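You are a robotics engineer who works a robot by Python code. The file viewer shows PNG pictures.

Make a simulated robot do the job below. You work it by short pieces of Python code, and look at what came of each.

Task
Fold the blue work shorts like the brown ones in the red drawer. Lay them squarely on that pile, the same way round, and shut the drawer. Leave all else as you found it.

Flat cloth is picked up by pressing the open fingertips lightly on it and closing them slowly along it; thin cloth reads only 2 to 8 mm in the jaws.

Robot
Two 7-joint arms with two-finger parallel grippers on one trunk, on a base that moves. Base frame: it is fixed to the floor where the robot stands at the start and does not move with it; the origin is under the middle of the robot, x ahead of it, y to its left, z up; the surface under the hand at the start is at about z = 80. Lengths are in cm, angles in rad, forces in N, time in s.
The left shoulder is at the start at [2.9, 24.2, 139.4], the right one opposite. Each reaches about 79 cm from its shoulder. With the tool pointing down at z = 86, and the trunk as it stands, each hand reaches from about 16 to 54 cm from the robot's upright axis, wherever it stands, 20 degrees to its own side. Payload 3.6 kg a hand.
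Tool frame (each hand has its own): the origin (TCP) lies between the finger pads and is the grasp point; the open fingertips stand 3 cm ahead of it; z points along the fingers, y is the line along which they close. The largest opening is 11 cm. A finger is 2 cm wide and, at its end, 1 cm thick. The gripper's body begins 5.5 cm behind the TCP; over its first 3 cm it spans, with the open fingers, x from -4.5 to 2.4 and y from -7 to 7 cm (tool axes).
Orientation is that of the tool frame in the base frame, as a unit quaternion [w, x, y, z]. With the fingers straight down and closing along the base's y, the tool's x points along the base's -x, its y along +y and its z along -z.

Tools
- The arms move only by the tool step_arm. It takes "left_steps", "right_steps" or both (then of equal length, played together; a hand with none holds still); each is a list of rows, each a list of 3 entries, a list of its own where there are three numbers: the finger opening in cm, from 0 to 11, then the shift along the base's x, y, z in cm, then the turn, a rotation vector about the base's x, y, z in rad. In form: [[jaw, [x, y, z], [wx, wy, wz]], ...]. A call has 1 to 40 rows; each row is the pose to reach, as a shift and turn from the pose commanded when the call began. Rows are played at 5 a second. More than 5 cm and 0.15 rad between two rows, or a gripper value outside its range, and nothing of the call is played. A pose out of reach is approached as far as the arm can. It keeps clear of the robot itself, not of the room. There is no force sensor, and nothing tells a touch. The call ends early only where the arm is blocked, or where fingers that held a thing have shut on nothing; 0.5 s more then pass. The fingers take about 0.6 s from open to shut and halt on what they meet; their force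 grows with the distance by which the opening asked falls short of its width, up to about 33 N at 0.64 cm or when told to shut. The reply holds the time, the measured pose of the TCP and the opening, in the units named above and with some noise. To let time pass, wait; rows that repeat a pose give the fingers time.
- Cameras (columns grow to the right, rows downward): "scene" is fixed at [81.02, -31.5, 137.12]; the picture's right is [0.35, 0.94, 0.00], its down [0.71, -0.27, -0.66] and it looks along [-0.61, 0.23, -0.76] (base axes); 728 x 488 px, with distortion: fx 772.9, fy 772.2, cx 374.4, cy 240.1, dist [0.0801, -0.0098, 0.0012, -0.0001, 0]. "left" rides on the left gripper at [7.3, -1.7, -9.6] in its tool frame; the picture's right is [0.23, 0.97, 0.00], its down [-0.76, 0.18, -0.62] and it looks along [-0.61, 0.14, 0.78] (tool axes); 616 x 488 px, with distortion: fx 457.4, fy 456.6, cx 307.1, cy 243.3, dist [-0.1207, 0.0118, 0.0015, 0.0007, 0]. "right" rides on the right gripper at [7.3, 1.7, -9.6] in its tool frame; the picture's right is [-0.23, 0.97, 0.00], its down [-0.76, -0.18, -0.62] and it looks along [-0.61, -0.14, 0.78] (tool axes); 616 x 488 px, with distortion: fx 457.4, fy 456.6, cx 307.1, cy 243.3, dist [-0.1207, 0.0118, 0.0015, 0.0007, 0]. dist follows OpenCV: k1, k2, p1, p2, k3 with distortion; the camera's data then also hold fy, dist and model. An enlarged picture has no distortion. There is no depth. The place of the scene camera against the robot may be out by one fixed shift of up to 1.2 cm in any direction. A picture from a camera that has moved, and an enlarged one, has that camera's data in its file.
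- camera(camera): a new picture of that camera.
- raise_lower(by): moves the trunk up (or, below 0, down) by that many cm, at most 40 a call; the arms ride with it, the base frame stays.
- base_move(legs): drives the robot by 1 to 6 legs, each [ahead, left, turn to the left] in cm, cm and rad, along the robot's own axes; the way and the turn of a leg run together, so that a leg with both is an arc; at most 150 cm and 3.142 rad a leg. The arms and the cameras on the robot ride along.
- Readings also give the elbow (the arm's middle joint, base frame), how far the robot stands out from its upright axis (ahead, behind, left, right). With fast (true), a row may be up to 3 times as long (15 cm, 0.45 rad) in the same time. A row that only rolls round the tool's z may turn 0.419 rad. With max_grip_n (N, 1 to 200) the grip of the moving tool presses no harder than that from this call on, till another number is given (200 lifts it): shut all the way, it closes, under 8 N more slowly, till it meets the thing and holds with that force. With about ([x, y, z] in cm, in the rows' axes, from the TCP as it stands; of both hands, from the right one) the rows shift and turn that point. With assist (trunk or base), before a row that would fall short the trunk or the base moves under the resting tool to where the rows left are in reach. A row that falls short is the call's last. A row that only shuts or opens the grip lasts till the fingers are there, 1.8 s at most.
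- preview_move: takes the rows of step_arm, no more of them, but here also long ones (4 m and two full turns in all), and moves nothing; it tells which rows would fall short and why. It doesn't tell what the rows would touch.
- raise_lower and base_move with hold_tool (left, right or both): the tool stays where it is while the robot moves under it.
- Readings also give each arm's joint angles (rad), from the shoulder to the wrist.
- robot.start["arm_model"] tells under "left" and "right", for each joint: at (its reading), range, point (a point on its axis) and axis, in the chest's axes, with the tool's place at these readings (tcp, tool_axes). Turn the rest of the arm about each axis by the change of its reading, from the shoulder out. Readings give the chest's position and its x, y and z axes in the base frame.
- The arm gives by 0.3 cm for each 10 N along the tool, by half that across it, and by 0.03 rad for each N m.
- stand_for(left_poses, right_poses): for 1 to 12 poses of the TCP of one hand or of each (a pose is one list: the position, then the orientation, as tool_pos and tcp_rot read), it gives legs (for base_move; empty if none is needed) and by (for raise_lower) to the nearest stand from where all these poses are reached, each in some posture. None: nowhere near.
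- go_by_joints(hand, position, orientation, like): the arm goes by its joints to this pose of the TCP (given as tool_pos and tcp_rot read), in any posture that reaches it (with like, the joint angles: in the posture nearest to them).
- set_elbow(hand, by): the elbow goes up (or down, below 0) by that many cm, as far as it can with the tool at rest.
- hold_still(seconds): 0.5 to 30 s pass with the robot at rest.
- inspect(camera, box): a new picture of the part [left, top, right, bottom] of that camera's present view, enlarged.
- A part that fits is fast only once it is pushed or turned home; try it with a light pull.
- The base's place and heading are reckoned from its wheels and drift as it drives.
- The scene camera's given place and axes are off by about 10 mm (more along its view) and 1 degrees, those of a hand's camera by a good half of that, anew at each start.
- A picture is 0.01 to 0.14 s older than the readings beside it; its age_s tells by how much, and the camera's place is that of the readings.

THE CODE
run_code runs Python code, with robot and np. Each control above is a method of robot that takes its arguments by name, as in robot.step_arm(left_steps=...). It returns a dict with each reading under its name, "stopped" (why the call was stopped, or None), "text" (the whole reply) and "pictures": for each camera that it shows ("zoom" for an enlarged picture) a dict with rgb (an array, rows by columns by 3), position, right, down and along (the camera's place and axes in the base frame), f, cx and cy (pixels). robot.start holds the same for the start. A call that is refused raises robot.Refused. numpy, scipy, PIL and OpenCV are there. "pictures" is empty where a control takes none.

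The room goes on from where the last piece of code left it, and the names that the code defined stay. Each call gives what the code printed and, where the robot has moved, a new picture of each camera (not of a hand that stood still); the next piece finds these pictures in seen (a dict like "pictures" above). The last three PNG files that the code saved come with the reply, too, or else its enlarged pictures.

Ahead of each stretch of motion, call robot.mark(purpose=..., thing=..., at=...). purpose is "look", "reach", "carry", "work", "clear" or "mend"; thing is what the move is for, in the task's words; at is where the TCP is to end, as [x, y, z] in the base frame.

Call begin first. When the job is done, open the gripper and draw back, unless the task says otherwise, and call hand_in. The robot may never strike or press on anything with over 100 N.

Request:
begin()

```text
The code runs in /workdir/runs/start0.
t: 0.0
left_tool_pos: [34.79, 4.19, 96.12]
left_tcp_rot: [0.001, -0.001, 1.0, 0.005]
left_opening: 10.99
left_joint angles: [0.52, 0.208, -1.026, 1.662, 1.285, -2.173, 1.805]
left_elbow: [19.0, 28.21, 112.79]
right_tool_pos: [36.74, -30.44, 94.63]
right_tcp_rot: [0.002, 0.001, 1.0, -0.001]
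right_opening: 10.99
right_joint angles: [0.148, -0.112, 0.302, 1.754, 2.143, 2.314, 1.965]
right_elbow: [9.51, -21.58, 108.91]
trunk travel left (down, up): [-50.8, 25.5]
robot x, y, heading: [0.0, -0.39, 0.002]
stands out: [42.0, 28.0, 35.0, 37.0]
chest position: [0.95, -0.01, 139.48]
chest axes: [[0.9997, 0.0, -0.0256], [0.0, 1.0, 0.0001], [0.0256, -0.0001, 0.9997]]
at 0 s; pictures: scene, right, left
```

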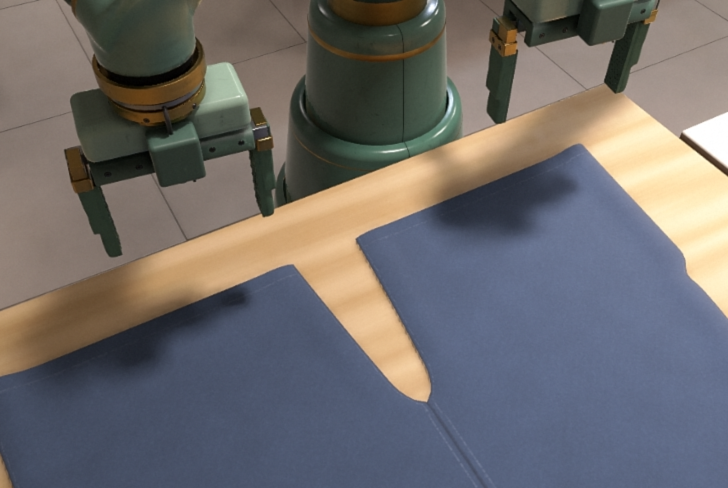

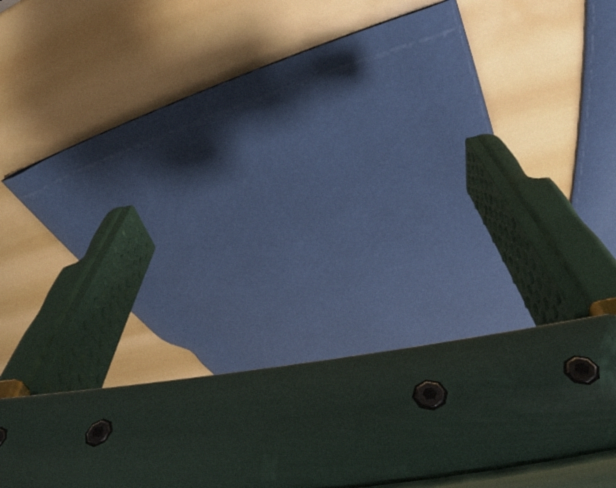

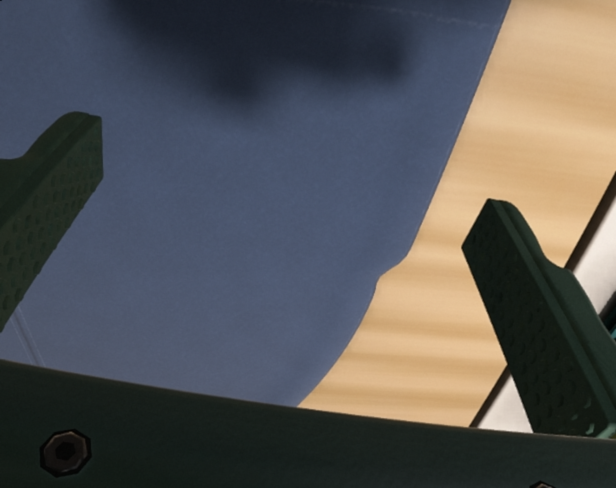

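```python
import json
s=robot.start
for k,v in s.items():
    if k=='pictures':
        for c,p in v.items():
            print(c,{kk:(vv if kk!='rgb' else vv.shape) for kk,vv in p.items()})
    else: print(k,':',v)
print([m for m in dir(robot) if not m.startswith('_')])
```

```text
stopped : None
text : t: 0.0
left_tool_pos: [34.79, 4.19, 96.12]
left_tcp_rot: [0.001, -0.001, 1.0, 0.005]
left_opening: 10.99
left_joint angles: [0.52, 0.208, -1.026, 1.662, 1.285, -2.173, 1.805]
left_elbow: [19.0, 28.21, 112.79]
right_tool_pos: [36.74, -30.44, 94.63]
right_tcp_rot: [0.002, 0.001, 1.0, -0.001]
right_opening: 10.99
right_joint angles: [0.148, -0.112, 0.302, 1.754, 2.143, 2.314, 1.965]
right_elbow: [9.51, -21.58, 108.91]
trunk travel left (down, up): [-50.8, 25.5]
robot x, y, heading: [0.0, -0.39, 0.002]
stands out: [42.0, 28.0, 35.0, 37.0]
chest position: [0.95, -0.01, 139.48]
chest axes: [[0.9997, 0.0, -0.0256], [0.0, 1.0, 0.0001], [0.0256, -0.0001, 0.9997]]
t : 0.0
left_tool_pos : [34.79, 4.19, 96.12]
left_tcp_rot : [0.001, -0.001, 1.0, 0.005]
left_opening : 10.99
left_joint angles : [0.52, 0.208, -1.026, 1.662, 1.285, -2.173, 1.805]
left_elbow : [19.0, 28.21, 112.79]
right_tool_pos : [36.74, -30.44, 94.63]
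right_tcp_rot : [0.002, 0.001, 1.0, -0.001]
right_opening : 10.99
right_joint angles : [0.148, -0.112, 0.302, 1.754, 2.143, 2.314, 1.965]
right_elbow : [9.51, -21.58, 108.91]
trunk travel left (down, up) : [-50.8, 25.5]
robot x, y, heading : [0.0, -0.39, 0.002]
stands out : [42.0, 28.0, 35.0, 37.0]
chest position : [0.95, -0.01, 139.48]
chest axes : [[0.9997, 0.0, -0.0256], [0.0, 1.0, 0.0001], [0.0256, -0.0001, 0.9997]]
scene {'position': array([ 81.02, -31.5 , 137.12]), 'right': array([0.3543, 0.9351, 0.    ]), 'down': array([ 0.7066, -0.2677, -0.655 ]), 'along': array([-0.6125,  0.2321, -0.7557]), 'f': 772.9, 'cx': 374.4, 'cy': 240.1, 'fy': 772.2, 'dist': array([ 0.0801, -0.0098,  0.0012, -0.0001,  0.    ]), 'model': 'radial', 'age_s': 0.097, 'rgb': (488, 728, 3)}
right {'position': array([ 29.4 , -28.75, 104.2 ]), 'right': array([ 0.2298,  0.9732, -0.0012]), 'down': array([ 0.7579, -0.1782,  0.6275]), 'along': array([ 0.6106, -0.1451, -0.7786]), 'f': 457.4, 'cx': 307.1, 'cy': 243.3, 'fy': 456.6, 'dist': array([-0.1207,  0.0118,  0.0015,  0.0007,  0.    ]), 'model': 'radial', 'age_s': 0.044, 'rgb': (488, 616, 3)}
left {'position': array([ 27.6 ,   2.41, 105.68]), 'right': array([-0.2278,  0.9737,  0.0087]), 'down': array([0.7597, 0.1721, 0.6271]), 'along': array([ 0.6091,  0.1494, -0.7789]), 'f': 457.4, 'cx': 307.1, 'cy': 243.3, 'fy': 456.6, 'dist': array([-0.1207,  0.0118,  0.0015,  0.0007,  0.    ]), 'model': 'radial', 'age_s': 0.04, 'rgb': (488, 616, 3)}
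arm_model : {'left': {'at': [0.51976, 0.20804, -1.02678, 1.66068, 1.28509, -2.17241, 1.8045], 'range': [[-1.15192, 2.96706], [-0.40143, 2.56563], [-2.56563, 2.56563], [0.03491, 2.51327], [-2.86234, 2.86234], [-2.86234, 2.86234], [-3.00197, 3.00197]], 'point': [[1.96, 17.38, 0.02], [1.96, 24.18, 0.02], [6.51, 26.11, -7.92], [18.69, 28.18, -26.17], [24.77, 20.7, -26.95], [34.39, 4.01, -23.43], [34.54, 4.06, -28.93]], 'axis': [[0.0, -1.0, 0.0001], [0.8678, 0.0, 0.4969], [-0.4862, -0.2065, 0.8491], [-0.6894, -0.5065, -0.5179], [-0.4911, 0.8523, -0.1797], [-0.8563, 0.1943, 0.4786], [-0.0276, -0.0095, 0.9996]], 'slides': [False, False, False, False, False, False, False], 'tcp': [34.91, 4.19, -42.42], 'tool_axes': [[-0.9996, -0.0018, -0.0277], [-0.002, 1.0, 0.0095], [0.0276, 0.0095, -0.9996]]}, 'right': {'at': [0.14748, -0.111, 0.30247, 1.75371, 2.14361, 2.31361, 1.96437], 'range': [[-1.15192, 2.96706], [-0.40143, 2.56563], [-2.56563, 2.56563], [0.03491, 2.51327], [-2.86234, 2.86234], [-2.86234, 2.86234], [-3.00197, 3.00197]], 'point': [[1.96, -17.36, 0.03], [1.96, -24.16, 0.03], [3.33, -23.13, -9.17], [9.29, -21.57, -30.33], [18.57, -24.28, -30.46], [36.32, -30.38, -24.88], [36.49, -30.39, -30.38]], 'axis': [[0.0, -1.0, 0.0001], [-0.9891, 0.0, -0.1473], [0.1464, 0.1107, -0.983], [-0.279, -0.9488, -0.1484], [0.9066, -0.3112, 0.2851], [0.8148, 0.3296, -0.4769], [0.0299, -0.0027, -0.9996]], 'slides': [False, False, False, False, False, False, False], 'tcp': [36.89, -30.43, -43.87], 'tool_axes': [[-0.9996, 0.0015, -0.0299], [0.0015, 1.0, -0.0026], [0.0299, -0.0027, -0.9996]]}}
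['Refused', 'start']
at 0 s; pictures: none, as the robot has not moved
```

```python
import cv2, numpy as np
from PIL import Image, ImageDraw
from scipy.spatial.transform import Rotation as R, Slerp
def Kd(p):
    K=np.array([[p['f'],0,p['cx']],[0,p.get('fy',p['f']),p['cy']],[0,0,1.]])
    d=np.array(p.get('dist',np.zeros(5)),float)
    return K,d
def ray(p,uv):
    K,d=Kd(p)
    uv=np.array(uv,float).reshape(-1,1,2)
    n=cv2.undistortPointsIter(uv,K,d,None,None,(cv2.TERM_CRITERIA_COUNT|cv2.TERM_CRITERIA_EPS,50,1e-9)).reshape(-1,2)
    r=n[:,:1]*np.array(p['right'])+n[:,1:]*np.array(p['down'])+np.array(p['along'])
    return r/np.linalg.norm(r,axis=1,keepdims=True)
def unp(p,uv,z=80.):
    r=ray(p,uv); o=np.array(p['position'])
    return o+r*((z-o[2])/r[:,2])[:,None]
def proj(p,X):
    X=np.array(X,float).reshape(-1,3)-np.array(p['position'])
    c=np.stack([X@np.array(p['right']),X@np.array(p['down']),X@np.array(p['along'])],1)
    K,d=Kd(p)
    zz=np.maximum(c[:,2],1e-6)
    x=c[:,0]/zz;y=c[:,1]/zz
    r2=x*x+y*y
    k=1+d[0]*r2+d[1]*r2**2+d[4]*r2**3
    xd=x*k+2*d[2]*x*y+d[3]*(r2+2*x*x); yd=y*k+d[2]*(r2+2*y*y)+2*d[3]*x*y
    uv=np.stack([K[0,0]*xd+K[0,2],K[1,1]*yd+K[1,2]],1)
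    uv[(c[:,2]<=0)|(r2>1.6)]=-1e4
    return uv
def tri(obs):
    A=np.zeros((3,3));b=np.zeros(3)
    L=[]
    for p,uv in obs:
        r=ray(p,uv)[0];o=np.array(p['position'])
        M=np.eye(3)-np.outer(r,r);A+=M;b+=M@o;L.append((M,o))
    X=np.linalg.solve(A,b)
    return X,[round(float(np.linalg.norm(M@(X-o))),2) for M,o in L]
def ortho(p,z,xr,yr,s=10,grid=5):
    # top-down: up = +x, left = +y
    xs=np.arange(xr[1],xr[0],-1/s);ys=np.arange(yr[1],yr[0],-1/s)
    Y,X=np.meshgrid(ys,xs)
    uv=proj(p,np.stack([X.ravel(),Y.ravel(),np.full(X.size,z)],1)).astype(np.float32)
    im=cv2.remap(np.ascontiguousarray(p['rgb']),uv[:,0].reshape(X.shape),uv[:,1].reshape(X.shape),cv2.INTER_LINEAR)
    if grid:
        ov=im.copy()
        for x in range(int(np.ceil(xr[0]/grid))*grid,int(xr[1])+1,grid):
            r=int(round((xr[1]-x)*s));cv2.line(ov,(0,r),(im.shape[1],r),(255,255,255),1)
        for y in range(int(np.ceil(yr[0]/grid))*grid,int(yr[1])+1,grid):
            c=int(round((yr[1]-y)*s));cv2.line(ov,(c,0),(c,im.shape[0]),(255,255,255),1)
        im=cv2.addWeighted(im,0.75,ov,0.25,0)
        for x in range(int(np.ceil(xr[0]/grid))*grid,int(xr[1])+1,grid):
            r=int(round((xr[1]-x)*s));cv2.putText(im,str(x),(2,r-2),0,0.4,(255,255,0),1)
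        for y in range(int(np.ceil(yr[0]/grid))*grid,int(yr[1])+1,grid):
            c=int(round((yr[1]-y)*s));cv2.putText(im,str(y),(c+2,12),0,0.4,(255,255,0),1)
    return im
def save(im,name): Image.fromarray(np.ascontiguousarray(im)).save(name)
P0=robot.start['pictures']
for c in P0: save(ortho(P0[c],80,(15,85),(-60,45),s=9),f'o_{c}.png')
print(unp(P0['scene'],[(357,238),(582,145),(427,402),(293,265),(0,377),(687,270),(610,85),(0,310),(682,135),(727,112),(727,180)]).round(1))
```

```text
[[ 33.9 -15.5  80. ]
 [ 29.9  12.   80. ]
 [ 52.8 -16.2  80. ]
 [ 34.9 -22.3  80. ]
 [ 37.8 -48.5  80. ]
 [ 48.5  12.1  80. ]
 [ 22.   20.4  80. ]
 [ 30.6 -48.1  80. ]
 [ 32.4  22.9  80. ]
 [ 30.9  29.7  80. ]
 [ 39.9  23.   80. ]]
at 0 s; pictures: o_scene.png, o_right.png, o_left.png
```

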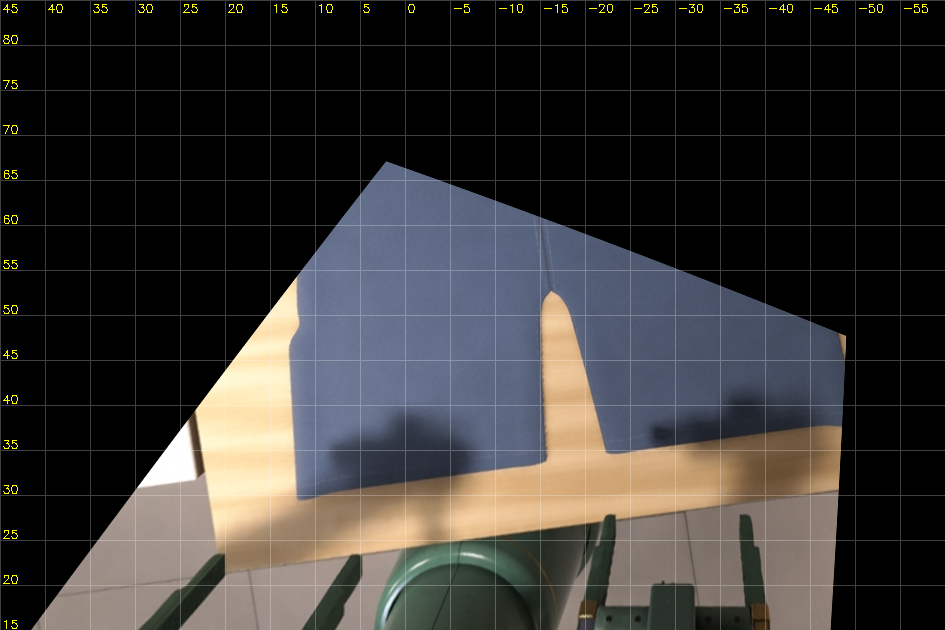

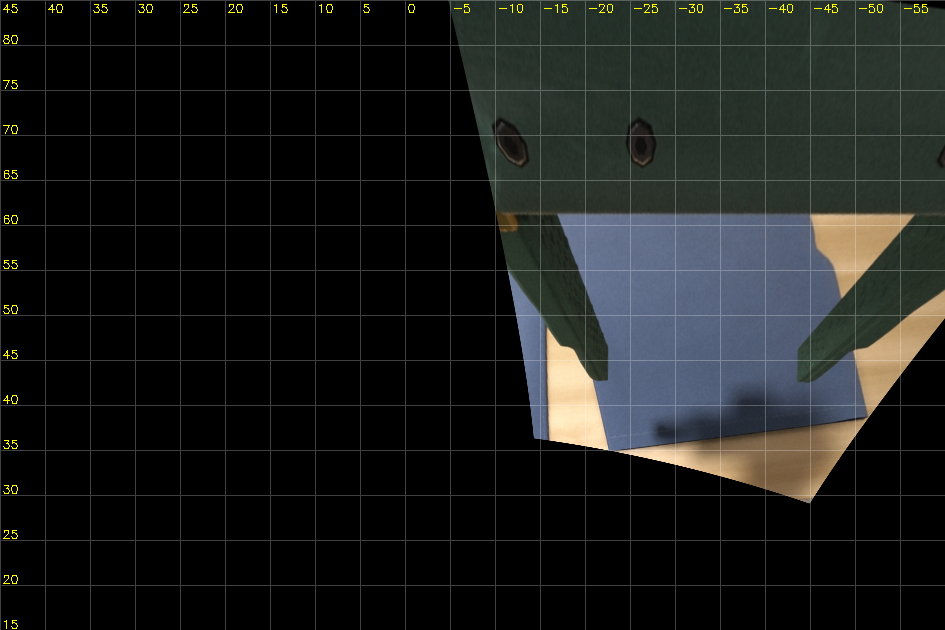

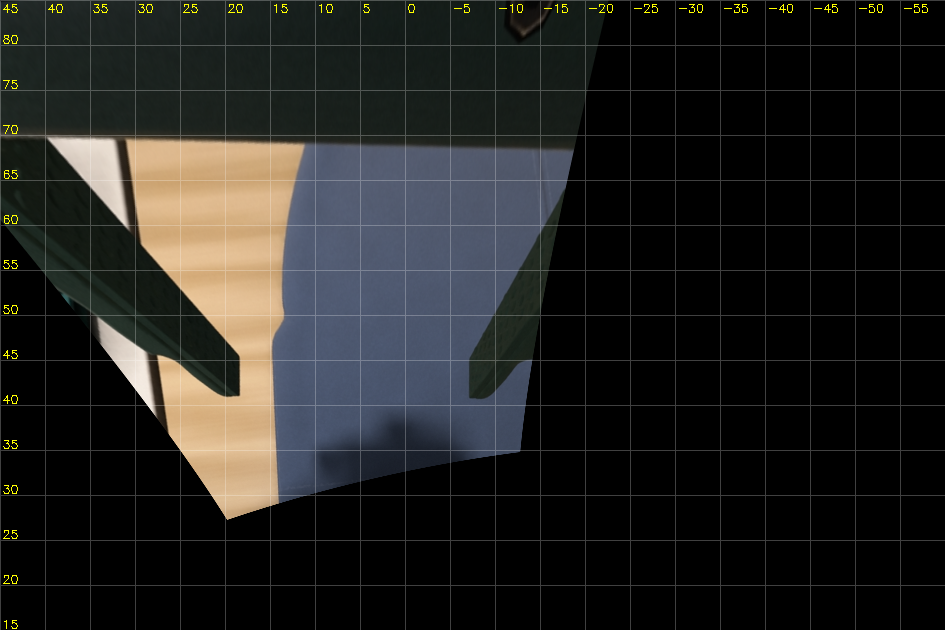

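```python
def q2R(q): return R.from_quat([q[1],q[2],q[3],q[0]])
def R2q(r):
    x,y,z,w=r.as_quat(); return [float(w),float(x),float(y),float(z)]
DOWN=R.from_matrix(np.array([[-1,0,0],[0,1,0],[0,0,-1.]]).T)
def ori(yaw=0,pitch=0,roll=0):
    # degrees. yaw about z; pitch>0 swings the fingers forward (along heading); roll>0 swings the fingers to the left
    return R.from_euler('z',yaw,degrees=True)*R.from_euler('y',-pitch,degrees=True)*R.from_euler('x',roll,degrees=True)*DOWN
ST={'last':robot.start}
CMD={}
def sync(r,hands=('left','right')):
    ST['last']=r
    for h in hands:
        old=CMD.get(h)
        CMD[h]=[np.array(r[h+'_tool_pos'],float),q2R(r[h+'_tcp_rot']),old[2] if old else 11.]
sync(robot.start)
def brief(r):
    print('t',r['t'],'stopped:',r['stopped'])
    for h in('left','right'):
        print(' ',h,r[h+'_tool_pos'],r[h+'_tcp_rot'],'open',r[h+'_opening'],'q',r[h+'_joint angles'],'elb',r[h+'_elbow'])
    print('  base',r['robot x, y, heading'],'chest',r['chest position'],'travel',r['trunk travel left (down, up)'],'out',r['stands out'])
def path(h,wps,v=4.0,w=0.13,n=None,ease=True,smooth=True):
    # wps: list of (pos, rot or None, jaw or None); returns list of absolute (pos,rot,jaw)
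    from scipy.interpolate import PchipInterpolator
    P=[CMD[h][0]];Q=[CMD[h][1]];J=[CMD[h][2]]
    for p,q,j in wps:
        P.append(np.array(p,float) if p is not None else P[-1]);Q.append(q if q is not None else Q[-1]);J.append(j if j is not None else J[-1])
    P=np.array(P)
    c=[0]
    for i in range(1,len(P)):
        c.append(c[-1]+max(np.linalg.norm(P[i]-P[i-1])/v,(Q[i]*Q[i-1].inv()).magnitude()/w,1e-3))
    c=np.array(c)
    if n is None: n=max(1,int(np.ceil(c[-1]*(1.12 if ease else 1)+(1 if ease else 0))))
    u=np.arange(1,n+1)/n
    if ease:
        tt=np.linspace(0,1,1001);a=min(0.4,1.5/n)
        vel=np.minimum(1,np.minimum(tt,1-tt)/a+0.25);S=np.cumsum(vel);S=(S-S[0])/(S[-1]-S[0]);u=np.interp(u,tt,S)
    s=np.clip(u*c[-1],0,c[-1])
    if smooth and len(P)>2: pp=PchipInterpolator(c,P)(s)
    else: pp=np.stack([np.interp(s,c,P[:,k]) for k in range(3)],1)
    qq=Slerp(c,R.concatenate(Q))(s);jj=np.interp(s,c,J)
    return [(pp[i],qq[i],float(jj[i])) for i in range(n)]
def rows(h,ab):
    p0,q0,_=CMD[h]
    return [[round(float(np.clip(j,0,11)),2),(np.array(p)-p0).round(3).tolist(),(q*q0.inv()).as_rotvec().round(4).tolist()] for p,q,j in ab]
def chk(h,ab):
    pp=[CMD[h][0]]+[a[0] for a in ab];qq=[CMD[h][1]]+[a[1] for a in ab]
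    return (len(ab),round(max(np.linalg.norm(np.array(pp[i+1])-pp[i]) for i in range(len(ab))),2),round(max((qq[i+1]*qq[i].inv()).magnitude() for i in range(len(ab))),3))
def play(left=None,right=None,show=True,**kw):
    a={}
    if left is not None:a['left_steps']=rows('left',left)
    if right is not None:a['right_steps']=rows('right',right)
    r=robot.step_arm(**a,**kw)
    ST['last']=r
    for h,ab in(('left',left),('right',right)):
        if ab is not None:
            CMD[h]=[np.array(ab[-1][0],float),ab[-1][1],ab[-1][2]]
            if r['stopped'] or np.linalg.norm(CMD[h][0]-r[h+'_tool_pos'])>1.5:
                print('!! resync',h,'wanted',CMD[h][0].round(1)); sync(r,(h,))
    if show: brief(r)
    if r['stopped']: print(r['text'])
    return r
def prev(left=None,right=None,**kw):
    a={}
    if left is not None:a['left_steps']=rows('left',left);print('L',chk('left',left))
    if right is not None:a['right_steps']=rows('right',right);print('R',chk('right',right))
    r=robot.preview_move(**a,**kw);print(r['text']);return r
for tgt,o in [((20,38,112),ori(20)),((14,45,110),ori(10)),((12,50,108),ori(0))]:
    ab=path('left',[((28,20,106),ori(8),None),(tgt,o,None)])
    prev(left=ab)
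```

```text
L (13, np.float64(3.36), 0.034)
left hand would fall short: row 10, 11, 12, 13 (row 10: joint 4 at its end (1 is at the shoulder); short by 1.2 cm and 0.017 rad; the last pose is in reach with the trunk moved by 5.0 cm; with assist the robot looks for a place from which the rows are in reach)
L (15, np.float64(3.59), 0.024)
left hand would fall short: row 10, 11, 12, 13, 14, 15 (row 10: joint 4 at its end (1 is at the shoulder); short by 1.8 cm and 0.0 rad; another posture of the arm reaches the last pose; with assist the robot looks for a place from which the rows are in reach)
L (17, np.float64(3.53), 0.023)
every row is in reach
at 0 s; pictures: scene
```

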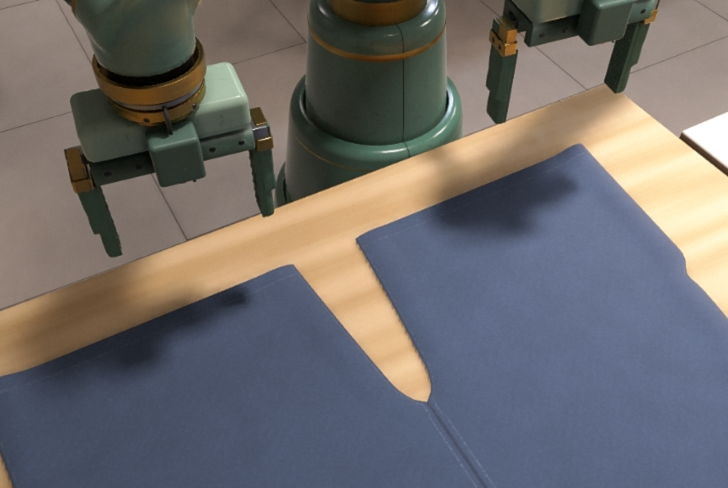

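```python
ab=path('left',[((30,16,103),ori(10),None),((20,36,106),ori(22),None)])
r=prev(left=ab)
if 'every row' in r['text']:
    robot.mark(purpose='look',thing='red drawer',at=[20,36,106])
    r=play(left=ab)
```

```text
L (12, np.float64(3.43), 0.04)
every row is in reach
t 2.9 stopped: None
  left [20.0, 35.97, 105.97] [0.002, -0.189, 0.982, -0.001] open 10.99 q [-0.363, 1.756, -0.401, 2.475, 1.299, -1.129, 1.777] elb [7.21, 55.0, 142.68]
  right [36.76, -30.44, 94.6] [0.002, 0.001, 1.0, -0.001] open 10.99 q [0.148, -0.112, 0.302, 1.752, 2.143, 2.314, 1.963] elb [9.51, -21.58, 108.91]
  base [0.01, -0.4, 0.002] chest [0.95, -0.01, 139.45] travel [-50.8, 25.5] out [42.0, 28.0, 62.0, 37.0]
at 3 s; pictures: scene, left
```

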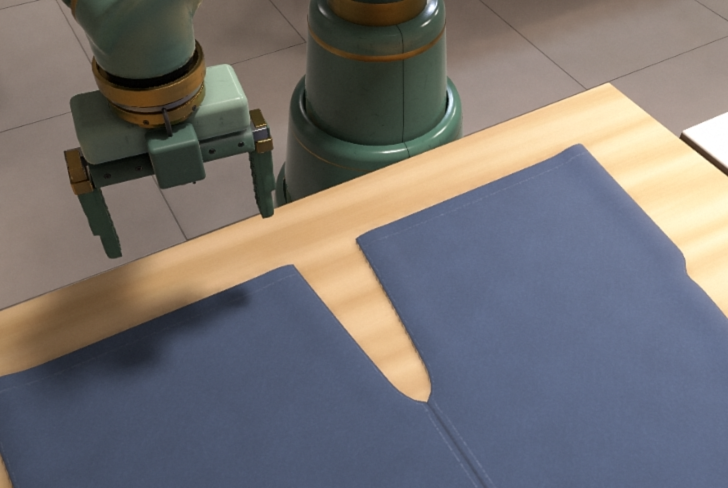

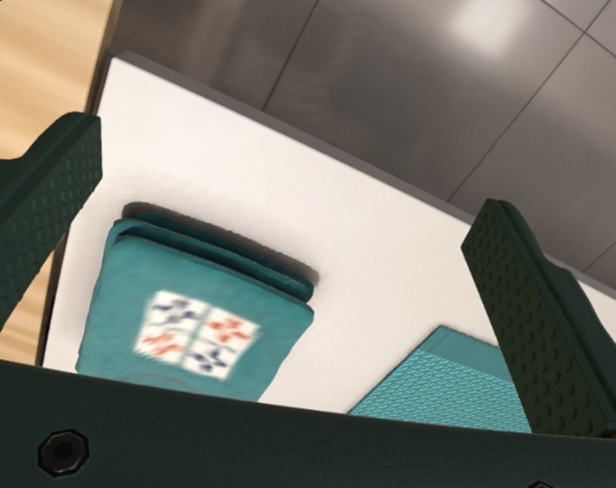

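```python
L1=seen['left']
ab=path('left',[((22,46,110),ori(70,28),None)])
r=prev(left=ab)
if 'every row' in r['text']:
    robot.mark(purpose='look',thing='red drawer',at=[22,46,110])
    r=play(left=ab)
    L2=robot.camera(camera='left')['pictures']['left']
    save(L2['rgb'][::-1,::-1],'l2.png')
```

```text
L (10, np.float64(1.2), 0.105)
left hand would fall short: row 6, 7 (row 6: joint 4 at its end (1 is at the shoulder); short by 1.1 cm and 0.105 rad; another posture of the arm reaches the last pose; with assist the robot looks for a place from which the rows are in reach)
at 3 s; pictures: scene
```

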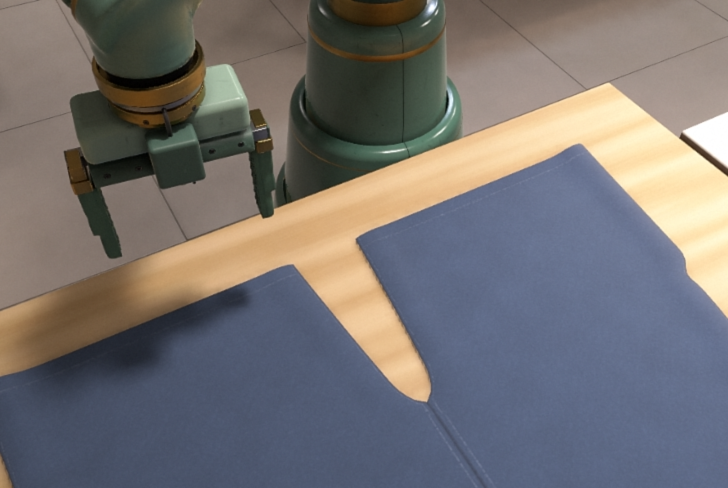

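```python
ab=path('left',[((24,52,108),ori(70,28),None)])
r=prev(left=ab)
if 'every row' in r['text']:
    robot.mark(purpose='look',thing='red drawer',at=[24,52,108])
    r=play(left=ab)
    L2=robot.camera(camera='left')['pictures']['left']
    save(L2['rgb'][::-1,::-1],'l2.png')
```

```text
L (10, np.float64(1.81), 0.105)
every row is in reach
t 5.4 stopped: None
  left [24.01, 52.08, 107.97] [0.2, -0.557, 0.795, 0.137] open 10.99 q [-0.108, 1.902, -0.737, 2.286, 0.981, -1.162, 2.681] elb [6.2, 54.32, 147.4]
  right [36.75, -30.41, 94.64] [0.002, 0.001, 1.0, -0.001] open 10.99 q [0.148, -0.112, 0.302, 1.754, 2.142, 2.316, 1.963] elb [9.51, -21.58, 108.91]
  base [0.0, -0.39, 0.002] chest [0.95, 0.01, 139.46] travel [-50.8, 25.5] out [42.0, 28.0, 62.0, 37.0]
at 5 s; pictures: scene, left, l2.png
```

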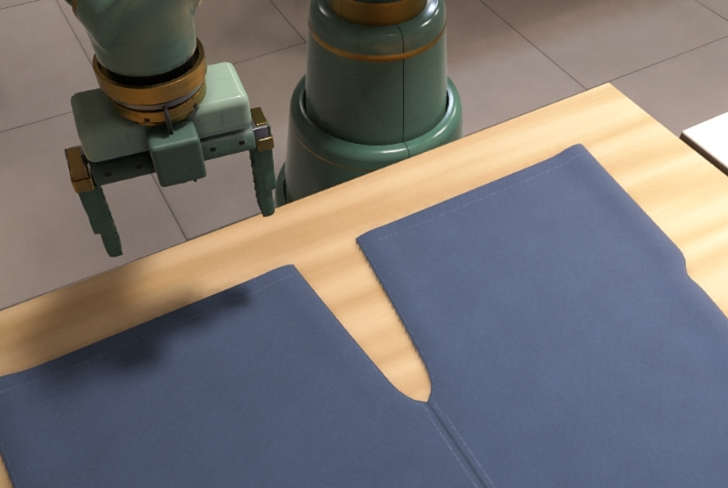

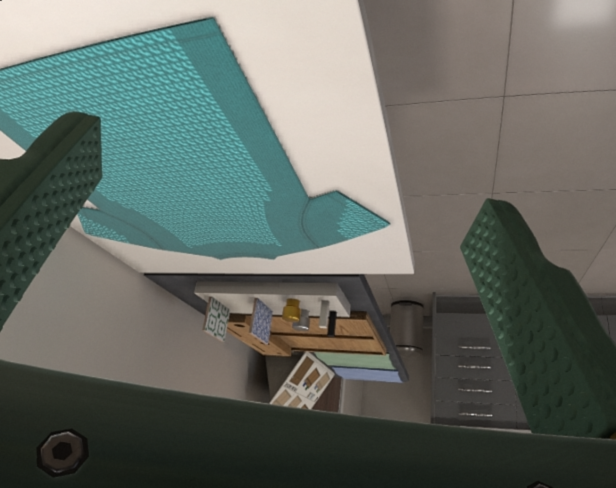

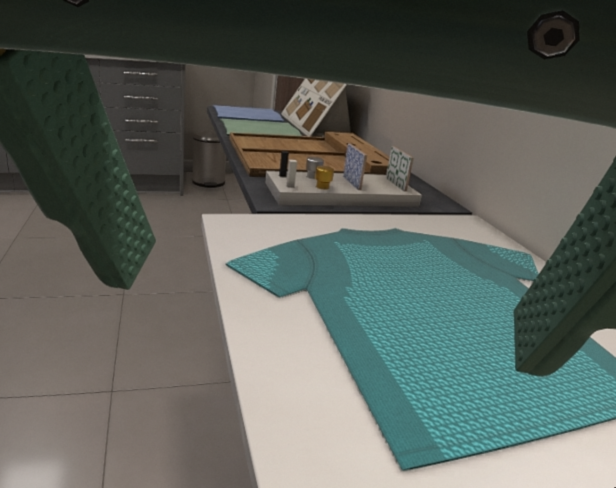

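```python
ab=path('right',[((34,-40,103),ori(-30,12),None),((26,-52,108),ori(-70,28),None)])
r=prev(right=ab)
if 'every row' in r['text']:
    robot.mark(purpose='look',thing='red drawer',at=[26,-52,108])
    r=play(right=ab)
    R2=robot.camera(camera='right')['pictures']['right']
    save(R2['rgb'][::-1,::-1],'r2.png')
```

```text
R (13, np.float64(2.68), 0.108)
every row is in reach
t 8.6 stopped: None
  left [23.97, 51.99, 108.07] [0.2, -0.556, 0.795, 0.137] open 10.99 q [-0.108, 1.902, -0.735, 2.288, 0.981, -1.166, 2.683] elb [6.2, 54.32, 147.4]
  right [25.99, -52.03, 108.0] [0.198, 0.556, 0.795, -0.14] open 10.99 q [0.141, -0.059, 0.843, 2.236, 2.04, 2.239, 2.555] elb [8.5, -24.47, 108.6]
  base [0.0, -0.39, 0.002] chest [0.93, 0.01, 139.49] travel [-50.8, 25.5] out [33.0, 28.0, 62.0, 56.0]
at 9 s; pictures: scene, right, r2.png
```

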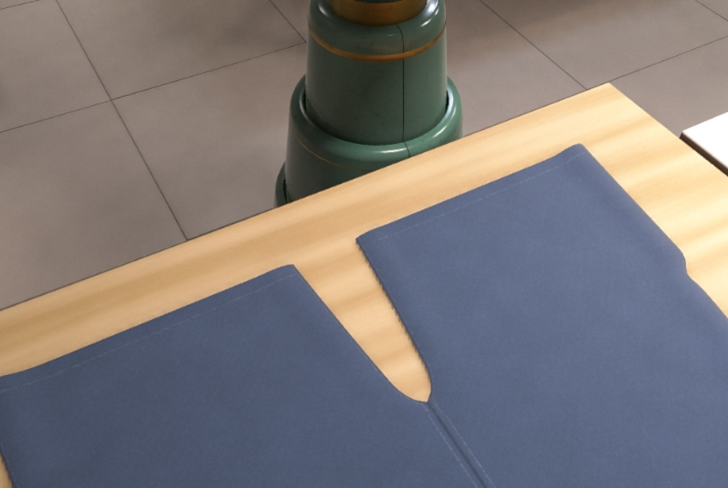

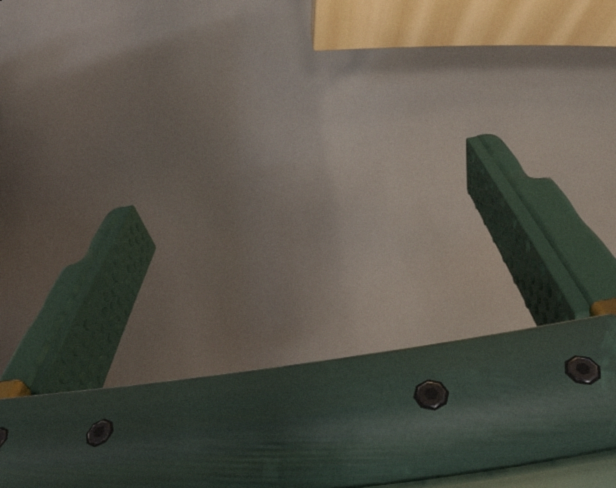

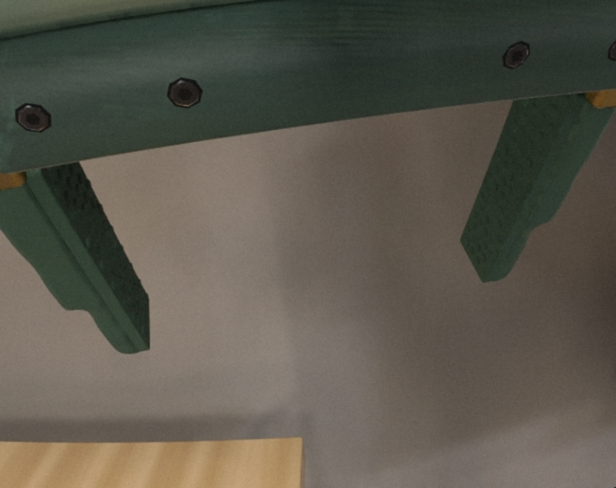

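```python
print(unp(R2,[(315,50),(610,45),(317,2)]).round(1))
print(unp(L2,[(413,273),(360,2),(145,273)],78).round(1))
for tgt,o in [((8,-52,108),ori(-135,28)),((12,-50,106),ori(-125,28)),((0,-52,106),ori(-140,25))]:
    prev(right=path('right',[(tgt,o,None)]))
for tgt,o in [((-5,56,108),ori(135,28)),((0,56,106),ori(125,28))]:
    prev(left=path('left',[(tgt,o,None)]))
```

```text
[[ 32.5 -71.   80. ]
 [ 63.1 -67.2  80. ]
 [ 31.8 -65.7  80. ]]
[[ 17.  131.4  78. ]
 [ 25.1  67.4  78. ]
 [ 82.9 141.3  78. ]]
R (11, np.float64(1.77), 0.112)
every row is in reach
R (10, np.float64(1.56), 0.105)
right hand would fall short: row 9, 10 (row 9: the arm would meet the robot's body; short by 1.5 cm and 0.105 rad; another posture of the arm reaches the last pose; with assist the robot looks for a place from which the rows are in reach)
R (12, np.float64(2.34), 0.11)
right hand would fall short: row 11, 12 (row 11: the arm would meet the robot's body; short by 1.9 cm and 0.087 rad; another posture of the arm reaches the last pose; with assist the robot looks for a place from which the rows are in reach)
L (11, np.float64(2.88), 0.112)
every row is in reach
L (10, np.float64(2.67), 0.105)
every row is in reach
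at 9 s; pictures: scene
```

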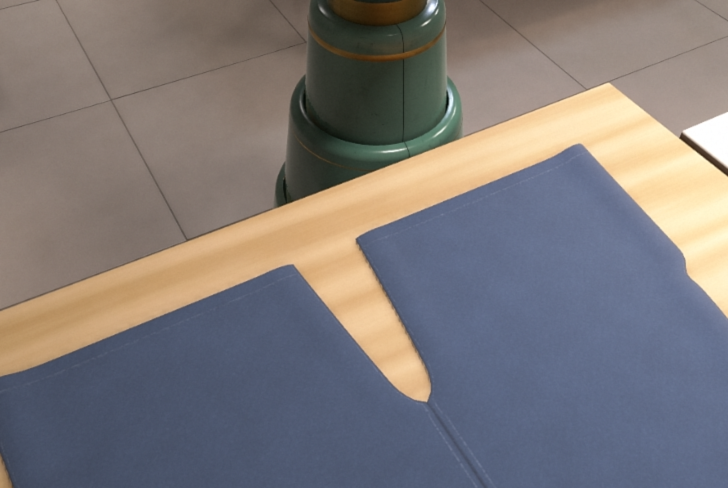

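```python
robot.mark(purpose='look',thing='red drawer',at=[8,-52,108])
r=play(right=path('right',[((8,-52,108),ori(-135,28),None)]))
R3=robot.camera(camera='right')['pictures']['right']
save(R3['rgb'][::-1,::-1],'r3.png')
```

```text
t 11.3 stopped: None
  left [23.97, 51.99, 108.06] [0.2, -0.556, 0.795, 0.137] open 10.99 q [-0.108, 1.902, -0.735, 2.288, 0.981, -1.166, 2.683] elb [6.2, 54.32, 147.4]
  right [7.96, -51.96, 107.98] [0.09, 0.896, 0.373, -0.224] open 10.99 q [0.105, -0.117, 1.159, 2.356, 1.405, 2.649, 2.868] elb [6.5, -23.22, 108.31]
  base [0.0, -0.39, 0.002] chest [0.93, 0.02, 139.49] travel [-50.8, 25.5] out [31.0, 28.0, 62.0, 58.0]
at 11 s; pictures: scene, right, r3.png
```

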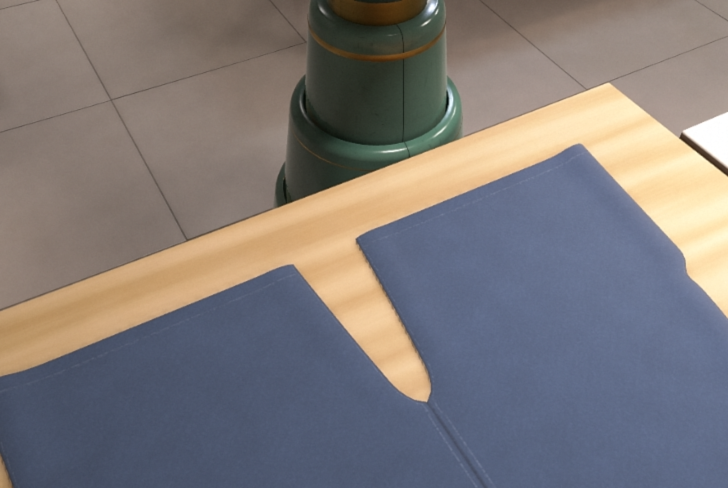

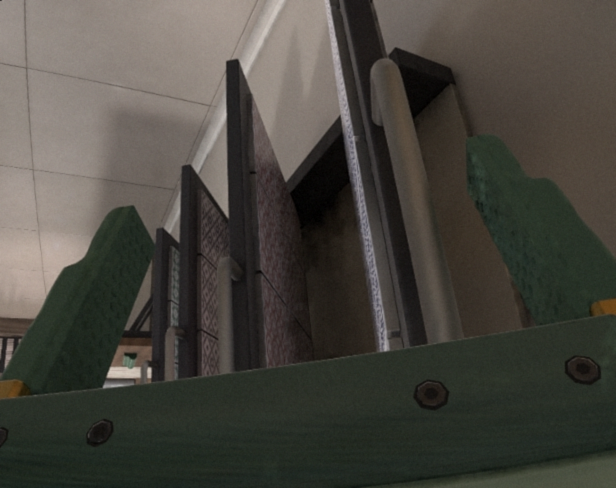

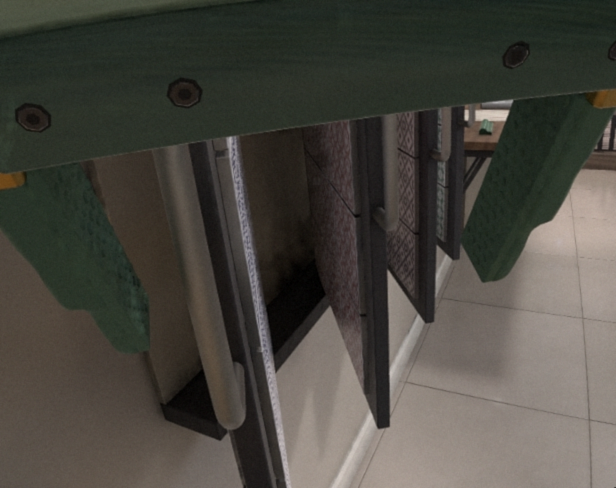

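```python
abR=path('right',[((24,-50,108),ori(-75,26),None),((38,-30,110),ori(15,22),None)])
abL=path('left',[((-5,56,108),ori(135,30),None)],n=len(abR))
r=prev(left=abL,right=abR)
if 'every row' in r['text']:
    robot.mark(purpose='look',thing='red drawer',at=[-5,56,108])
    r=play(left=abL,right=abR)
    R4=robot.camera(camera='right')['pictures']['right'];L3=robot.camera(camera='left')['pictures']['left']
    save(np.hstack([L3['rgb'][::-1,::-1],R4['rgb'][::-1,::-1]]),'lr.png')
```

```text
L (24, np.float64(1.26), 0.049)
R (24, np.float64(2.21), 0.113)
every row is in reach
t 16.5 stopped: None
  left [-5.05, 55.94, 108.04] [-0.098, 0.893, -0.37, -0.238] open 10.99 q [1.171, 2.388, -2.147, 2.327, 1.148, -1.375, 3.005] elb [-16.9, 47.29, 146.71]
  right [38.0, -30.0, 110.0] [0.19, -0.13, 0.973, 0.025] open 10.99 q [0.122, 0.185, 0.18, 2.239, 2.412, 2.621, 1.829] elb [8.7, -30.38, 109.28]
  base [0.0, -0.39, 0.002] chest [0.92, -0.0, 139.48] travel [-50.8, 25.5] out [41.0, 28.0, 62.0, 38.0]
at 16 s; pictures: scene, right, left, lr.png
```

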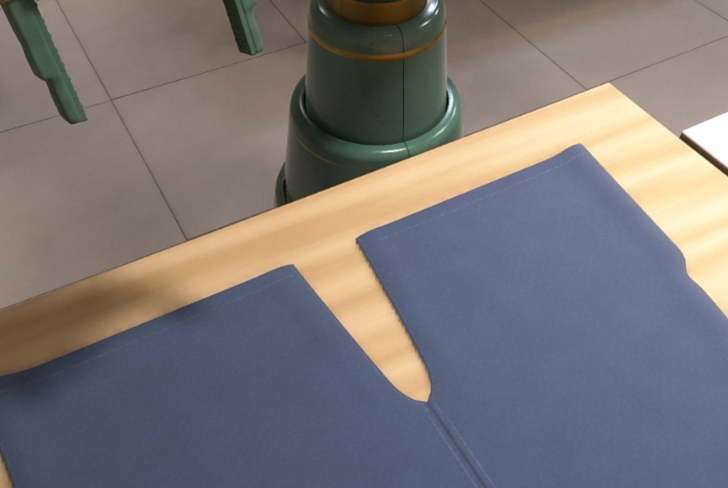

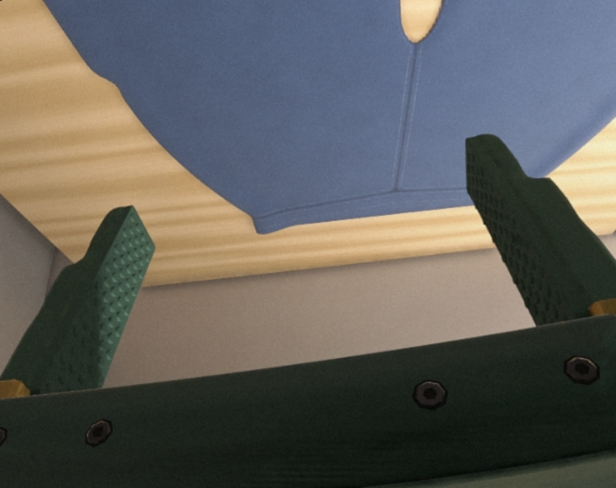

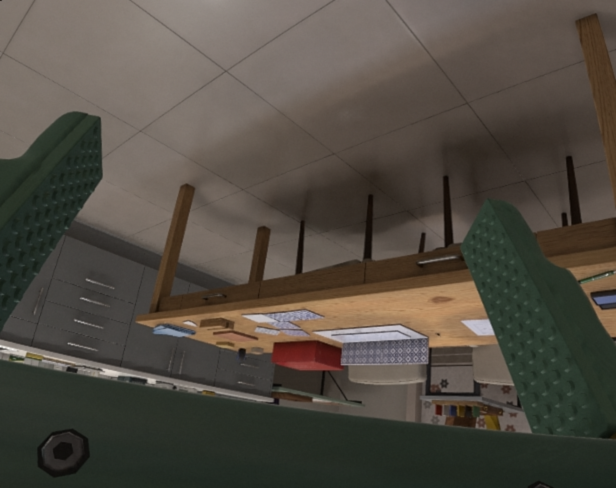

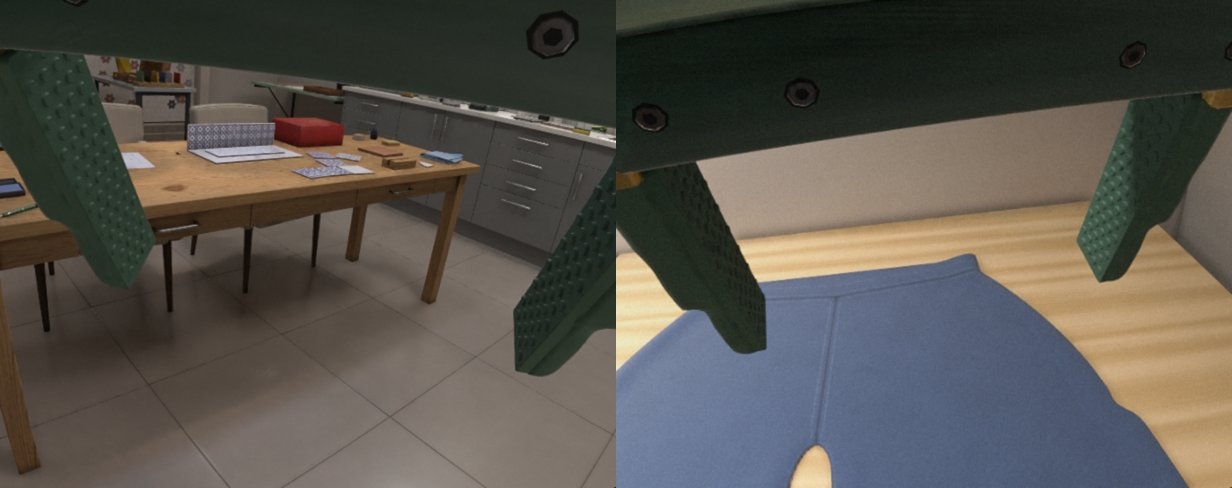

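```python
z1=robot.inspect(camera='left',box=[400,320,560,446])['pictures']['zoom']
z2=robot.inspect(camera='left',box=[230,290,400,424])['pictures']['zoom']
save(z1['rgb'][::-1,::-1],'z1.png');save(z2['rgb'][::-1,::-1],'z2.png')
save(ortho(R4,80,(25,105),(-75,35),s=9),'o_r4.png')
```

```text
at 16 s; pictures: z1.png, z2.png, o_r4.png
```

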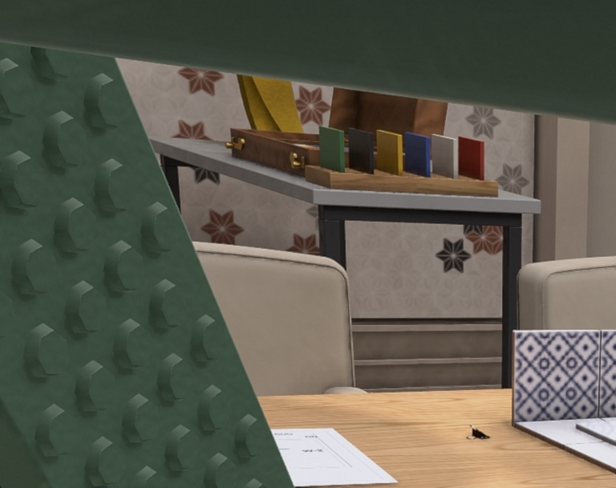

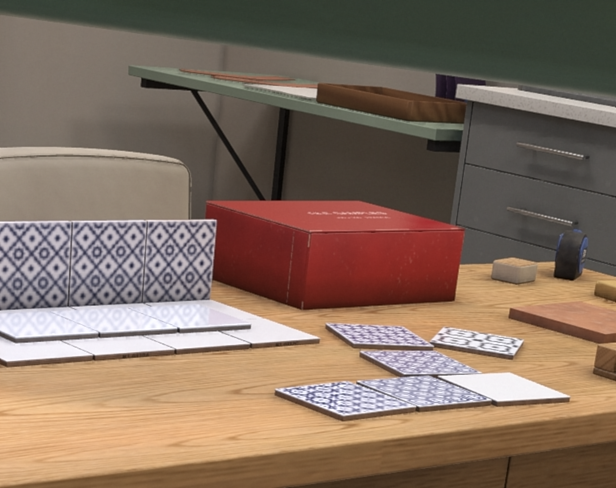

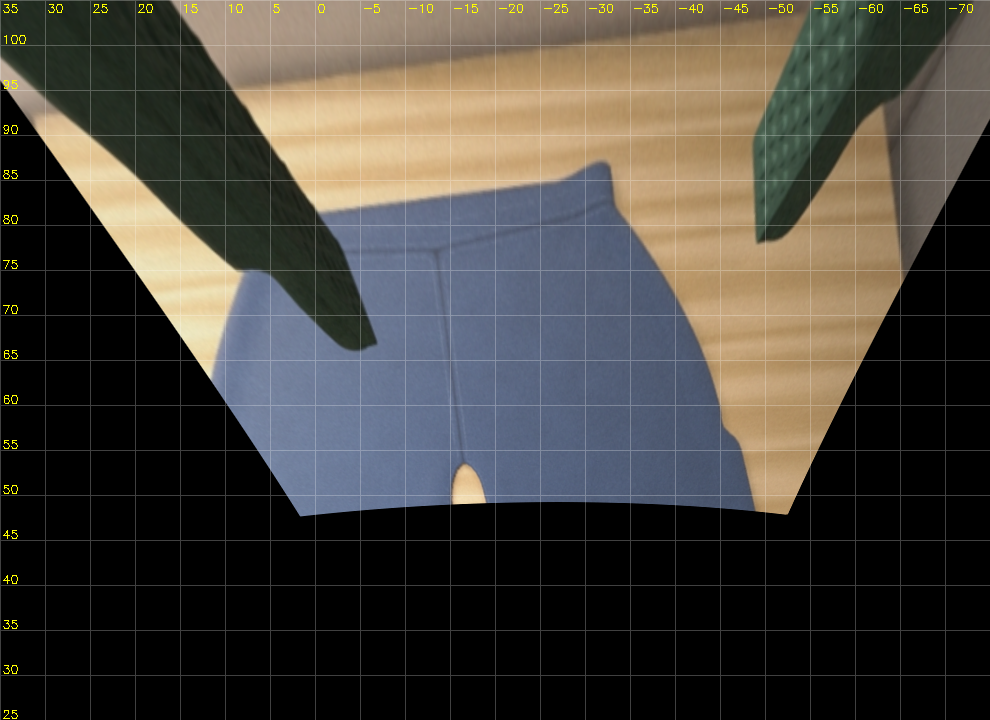

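```python
abL=path('left',[((0,52,100),ori(60,20),None),((2,44,88),ori(-22,20),None)])
r=prev(left=abL)
if 'every row' in r['text']:
    robot.mark(purpose='look',thing='red drawer',at=[2,44,88])
    r=play(left=abL)
    L4=robot.camera(camera='left')['pictures']['left']
    save(L4['rgb'][::-1,::-1],'l4.png')
```

```text
L (25, np.float64(1.31), 0.114)
every row is in reach
t 22.0 stopped: None
  left [1.99, 43.99, 88.05] [0.172, 0.187, 0.967, -0.031] open 10.99 q [0.393, 1.428, -2.206, 1.85, -0.958, -0.768, 2.492] elb [3.71, 54.7, 132.5]
  right [38.0, -29.98, 109.99] [0.189, -0.128, 0.973, 0.024] open 10.99 q [0.122, 0.185, 0.18, 2.239, 2.409, 2.621, 1.831] elb [8.7, -30.38, 109.28]
  base [0.0, -0.39, 0.002] chest [0.92, 0.01, 139.47] travel [-50.8, 25.5] out [41.0, 28.0, 61.0, 38.0]
at 22 s; pictures: scene, left, l4.png
```

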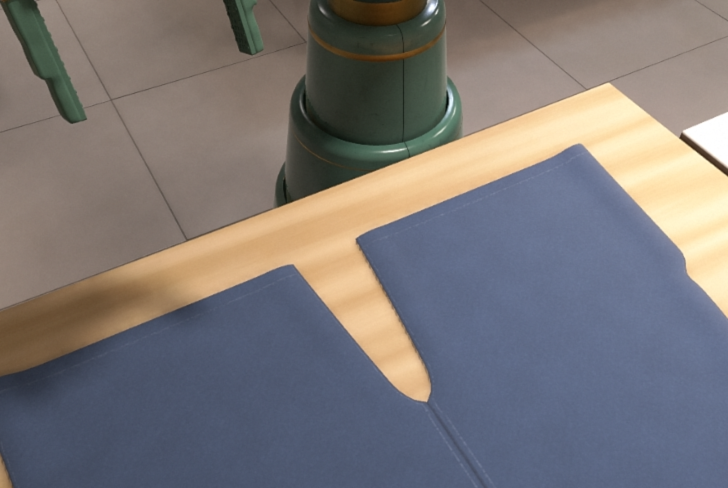

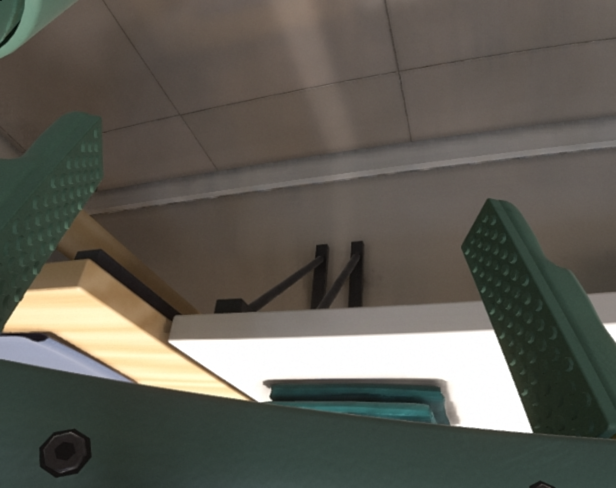

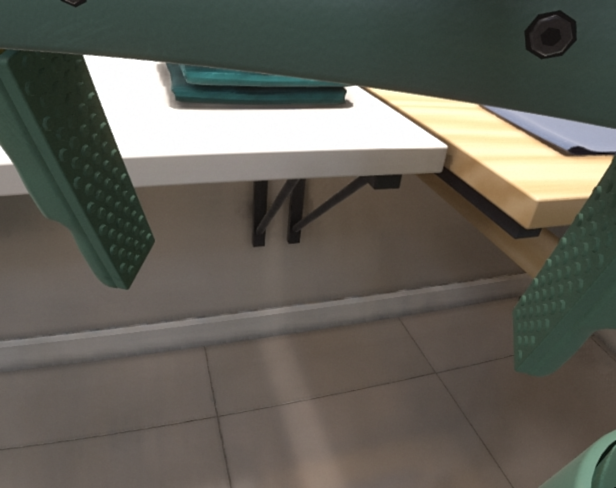

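```python
z1=robot.inspect(camera='left',box=[0,130,260,360])['pictures']['zoom']
save(z1['rgb'][::-1,::-1],'z1.png')
```

```text
at 22 s; pictures: z1.png
```

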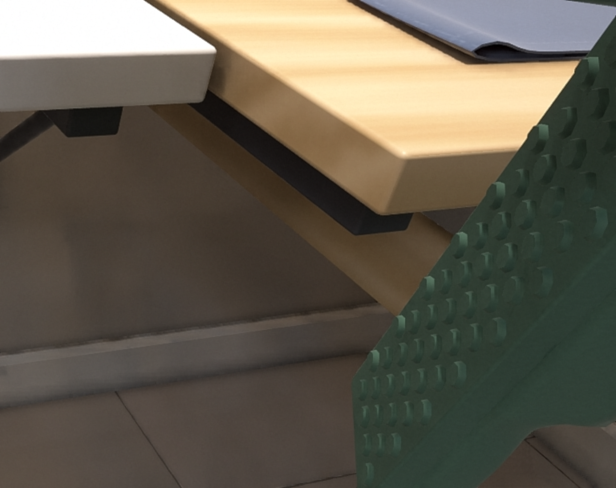

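```python
e=unp(P0['scene'],[(0,310),(200,236),(400,161),(610,84)]);print(e.round(1))
print('edge angle',np.degrees(np.arctan2(e[0,0]-e[-1,0],e[-1,1]-e[0,1])))
w=unp(R3,[(212,104),(260,2),(160,215)],0);print('wall foot',w.round(1))
def hitplane(p,uv,P,n):
    r=ray(p,uv);o=np.array(p['position']);n=np.array(n,float)
    return o+r*(((np.array(P)-o)@n)/(r@n))[:,None]
th=np.radians(7.3);nw=np.array([-np.sin(th),np.cos(th),0])
fr=hitplane(R3,[(450,68),(455,82)],w[0]-2*nw,nw);print('frame',fr.round(1))
for z in (fr[0,2],fr[0,2]+8):
    print(unp(R3,[(232,62),(187,167),(160,230)],z).round(1))
print(R3['position'])
# table heights from two views of the corners
X,e=tri([(P0['scene'],(610,84)),(L4,(82,260))]);print('table corner',X,e)
X,e=tri([(P0['scene'],(427,402)),(R4,(416,42))]);print('crotch',X,e)
X,e=tri([(P0['scene'],(293,265)),(P0['right'],(455,0))]);print('hem',X,e)
```

```text
[[ 30.6 -48.1  80. ]
 [ 28.2 -29.7  80. ]
 [ 25.2  -7.4  80. ]
 [ 21.8  20.5  80. ]]
edge angle 7.284768523772584
wall foot [[ -99.5  -95.8    0. ]
 [ -54.7  -90.8    0. ]
 [-185.7 -104.1    0. ]]
frame [[ -5.  -85.7  73.5]
 [ -5.  -85.7  75.9]]
[[-16.5 -62.3  73.5]
 [-38.1 -65.1  73.5]
 [-59.7 -67.7  73.5]]
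[[ -9.8 -58.9  81.5]
 [-27.  -61.1  81.5]
 [-44.2 -63.2  81.5]]
[ 16.81 -45.47 113.07]
table corner [19.80169417 21.90719761 78.20139574] [0.25, 0.25]
crotch [ 53.10561727 -16.49617742  80.54067478] [0.18, 0.18]
hem [ 34.99909642 -22.4724513   80.05311054] [0.16, 0.16]
at 22 s; pictures: none, as the robot has not moved
```

```python
TH=np.radians(7.3)
U=np.array([np.cos(TH),np.sin(TH),0]);V=np.array([-np.sin(TH),np.cos(TH),0]);Z=np.array([0,0,1.])
def W(u,v,z): return u*U+v*V+z*Z
def T(p):
    p=np.array(p,float);return np.stack([p@U,p@V,p@Z],-1)
def oT(yaw=0,pitch=0,roll=0): return ori(yaw+np.degrees(TH),pitch,roll)
def leg_to(u,v,head):
    x,y,h=ST['last']['robot x, y, heading']
    d=W(u,v,0)[:2]-[x,y];dh=head-h;a=h+dh/2
    k=1 if abs(dh)<1e-4 else (dh/2)/np.sin(dh/2)
    return [float(k*(d[0]*np.cos(a)+d[1]*np.sin(a))),float(k*(-d[0]*np.sin(a)+d[1]*np.cos(a))),float(dh)]
lg=leg_to(-42,-3,TH);print(lg)
robot.mark(purpose='reach',thing='red drawer',at=W(-40,41,88).round(1).tolist())
r=robot.base_move(legs=[lg]);sync(r);brief(r)
L5=robot.camera(camera='left')['pictures']['left'];R5=robot.camera(camera='right')['pictures']['right']
save(np.hstack([L5['rgb'][::-1,::-1],R5['rgb'][::-1,::-1]]),'lr.png')
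```

```text
[-41.7315923311601, -5.240217819599491, 0.12540903539558607]
t 24.6 stopped: None
  left [-45.08, 35.72, 88.04] [0.172, 0.125, 0.977, -0.021] open 10.99 q [0.396, 1.429, -2.206, 1.85, -0.963, -0.759, 2.487] elb [-44.91, 46.62, 132.5]
  right [0.44, -32.82, 109.94] [0.187, -0.192, 0.963, 0.037] open 10.99 q [0.122, 0.183, 0.18, 2.239, 2.409, 2.621, 1.831] elb [-28.61, -37.1, 109.29]
  base [-41.44, -8.53, 0.134] chest [-40.22, -7.99, 139.44] travel [-50.8, 25.5] out [42.0, 31.0, 61.0, 38.0]
at 25 s; pictures: scene, right, left, lr.png
```

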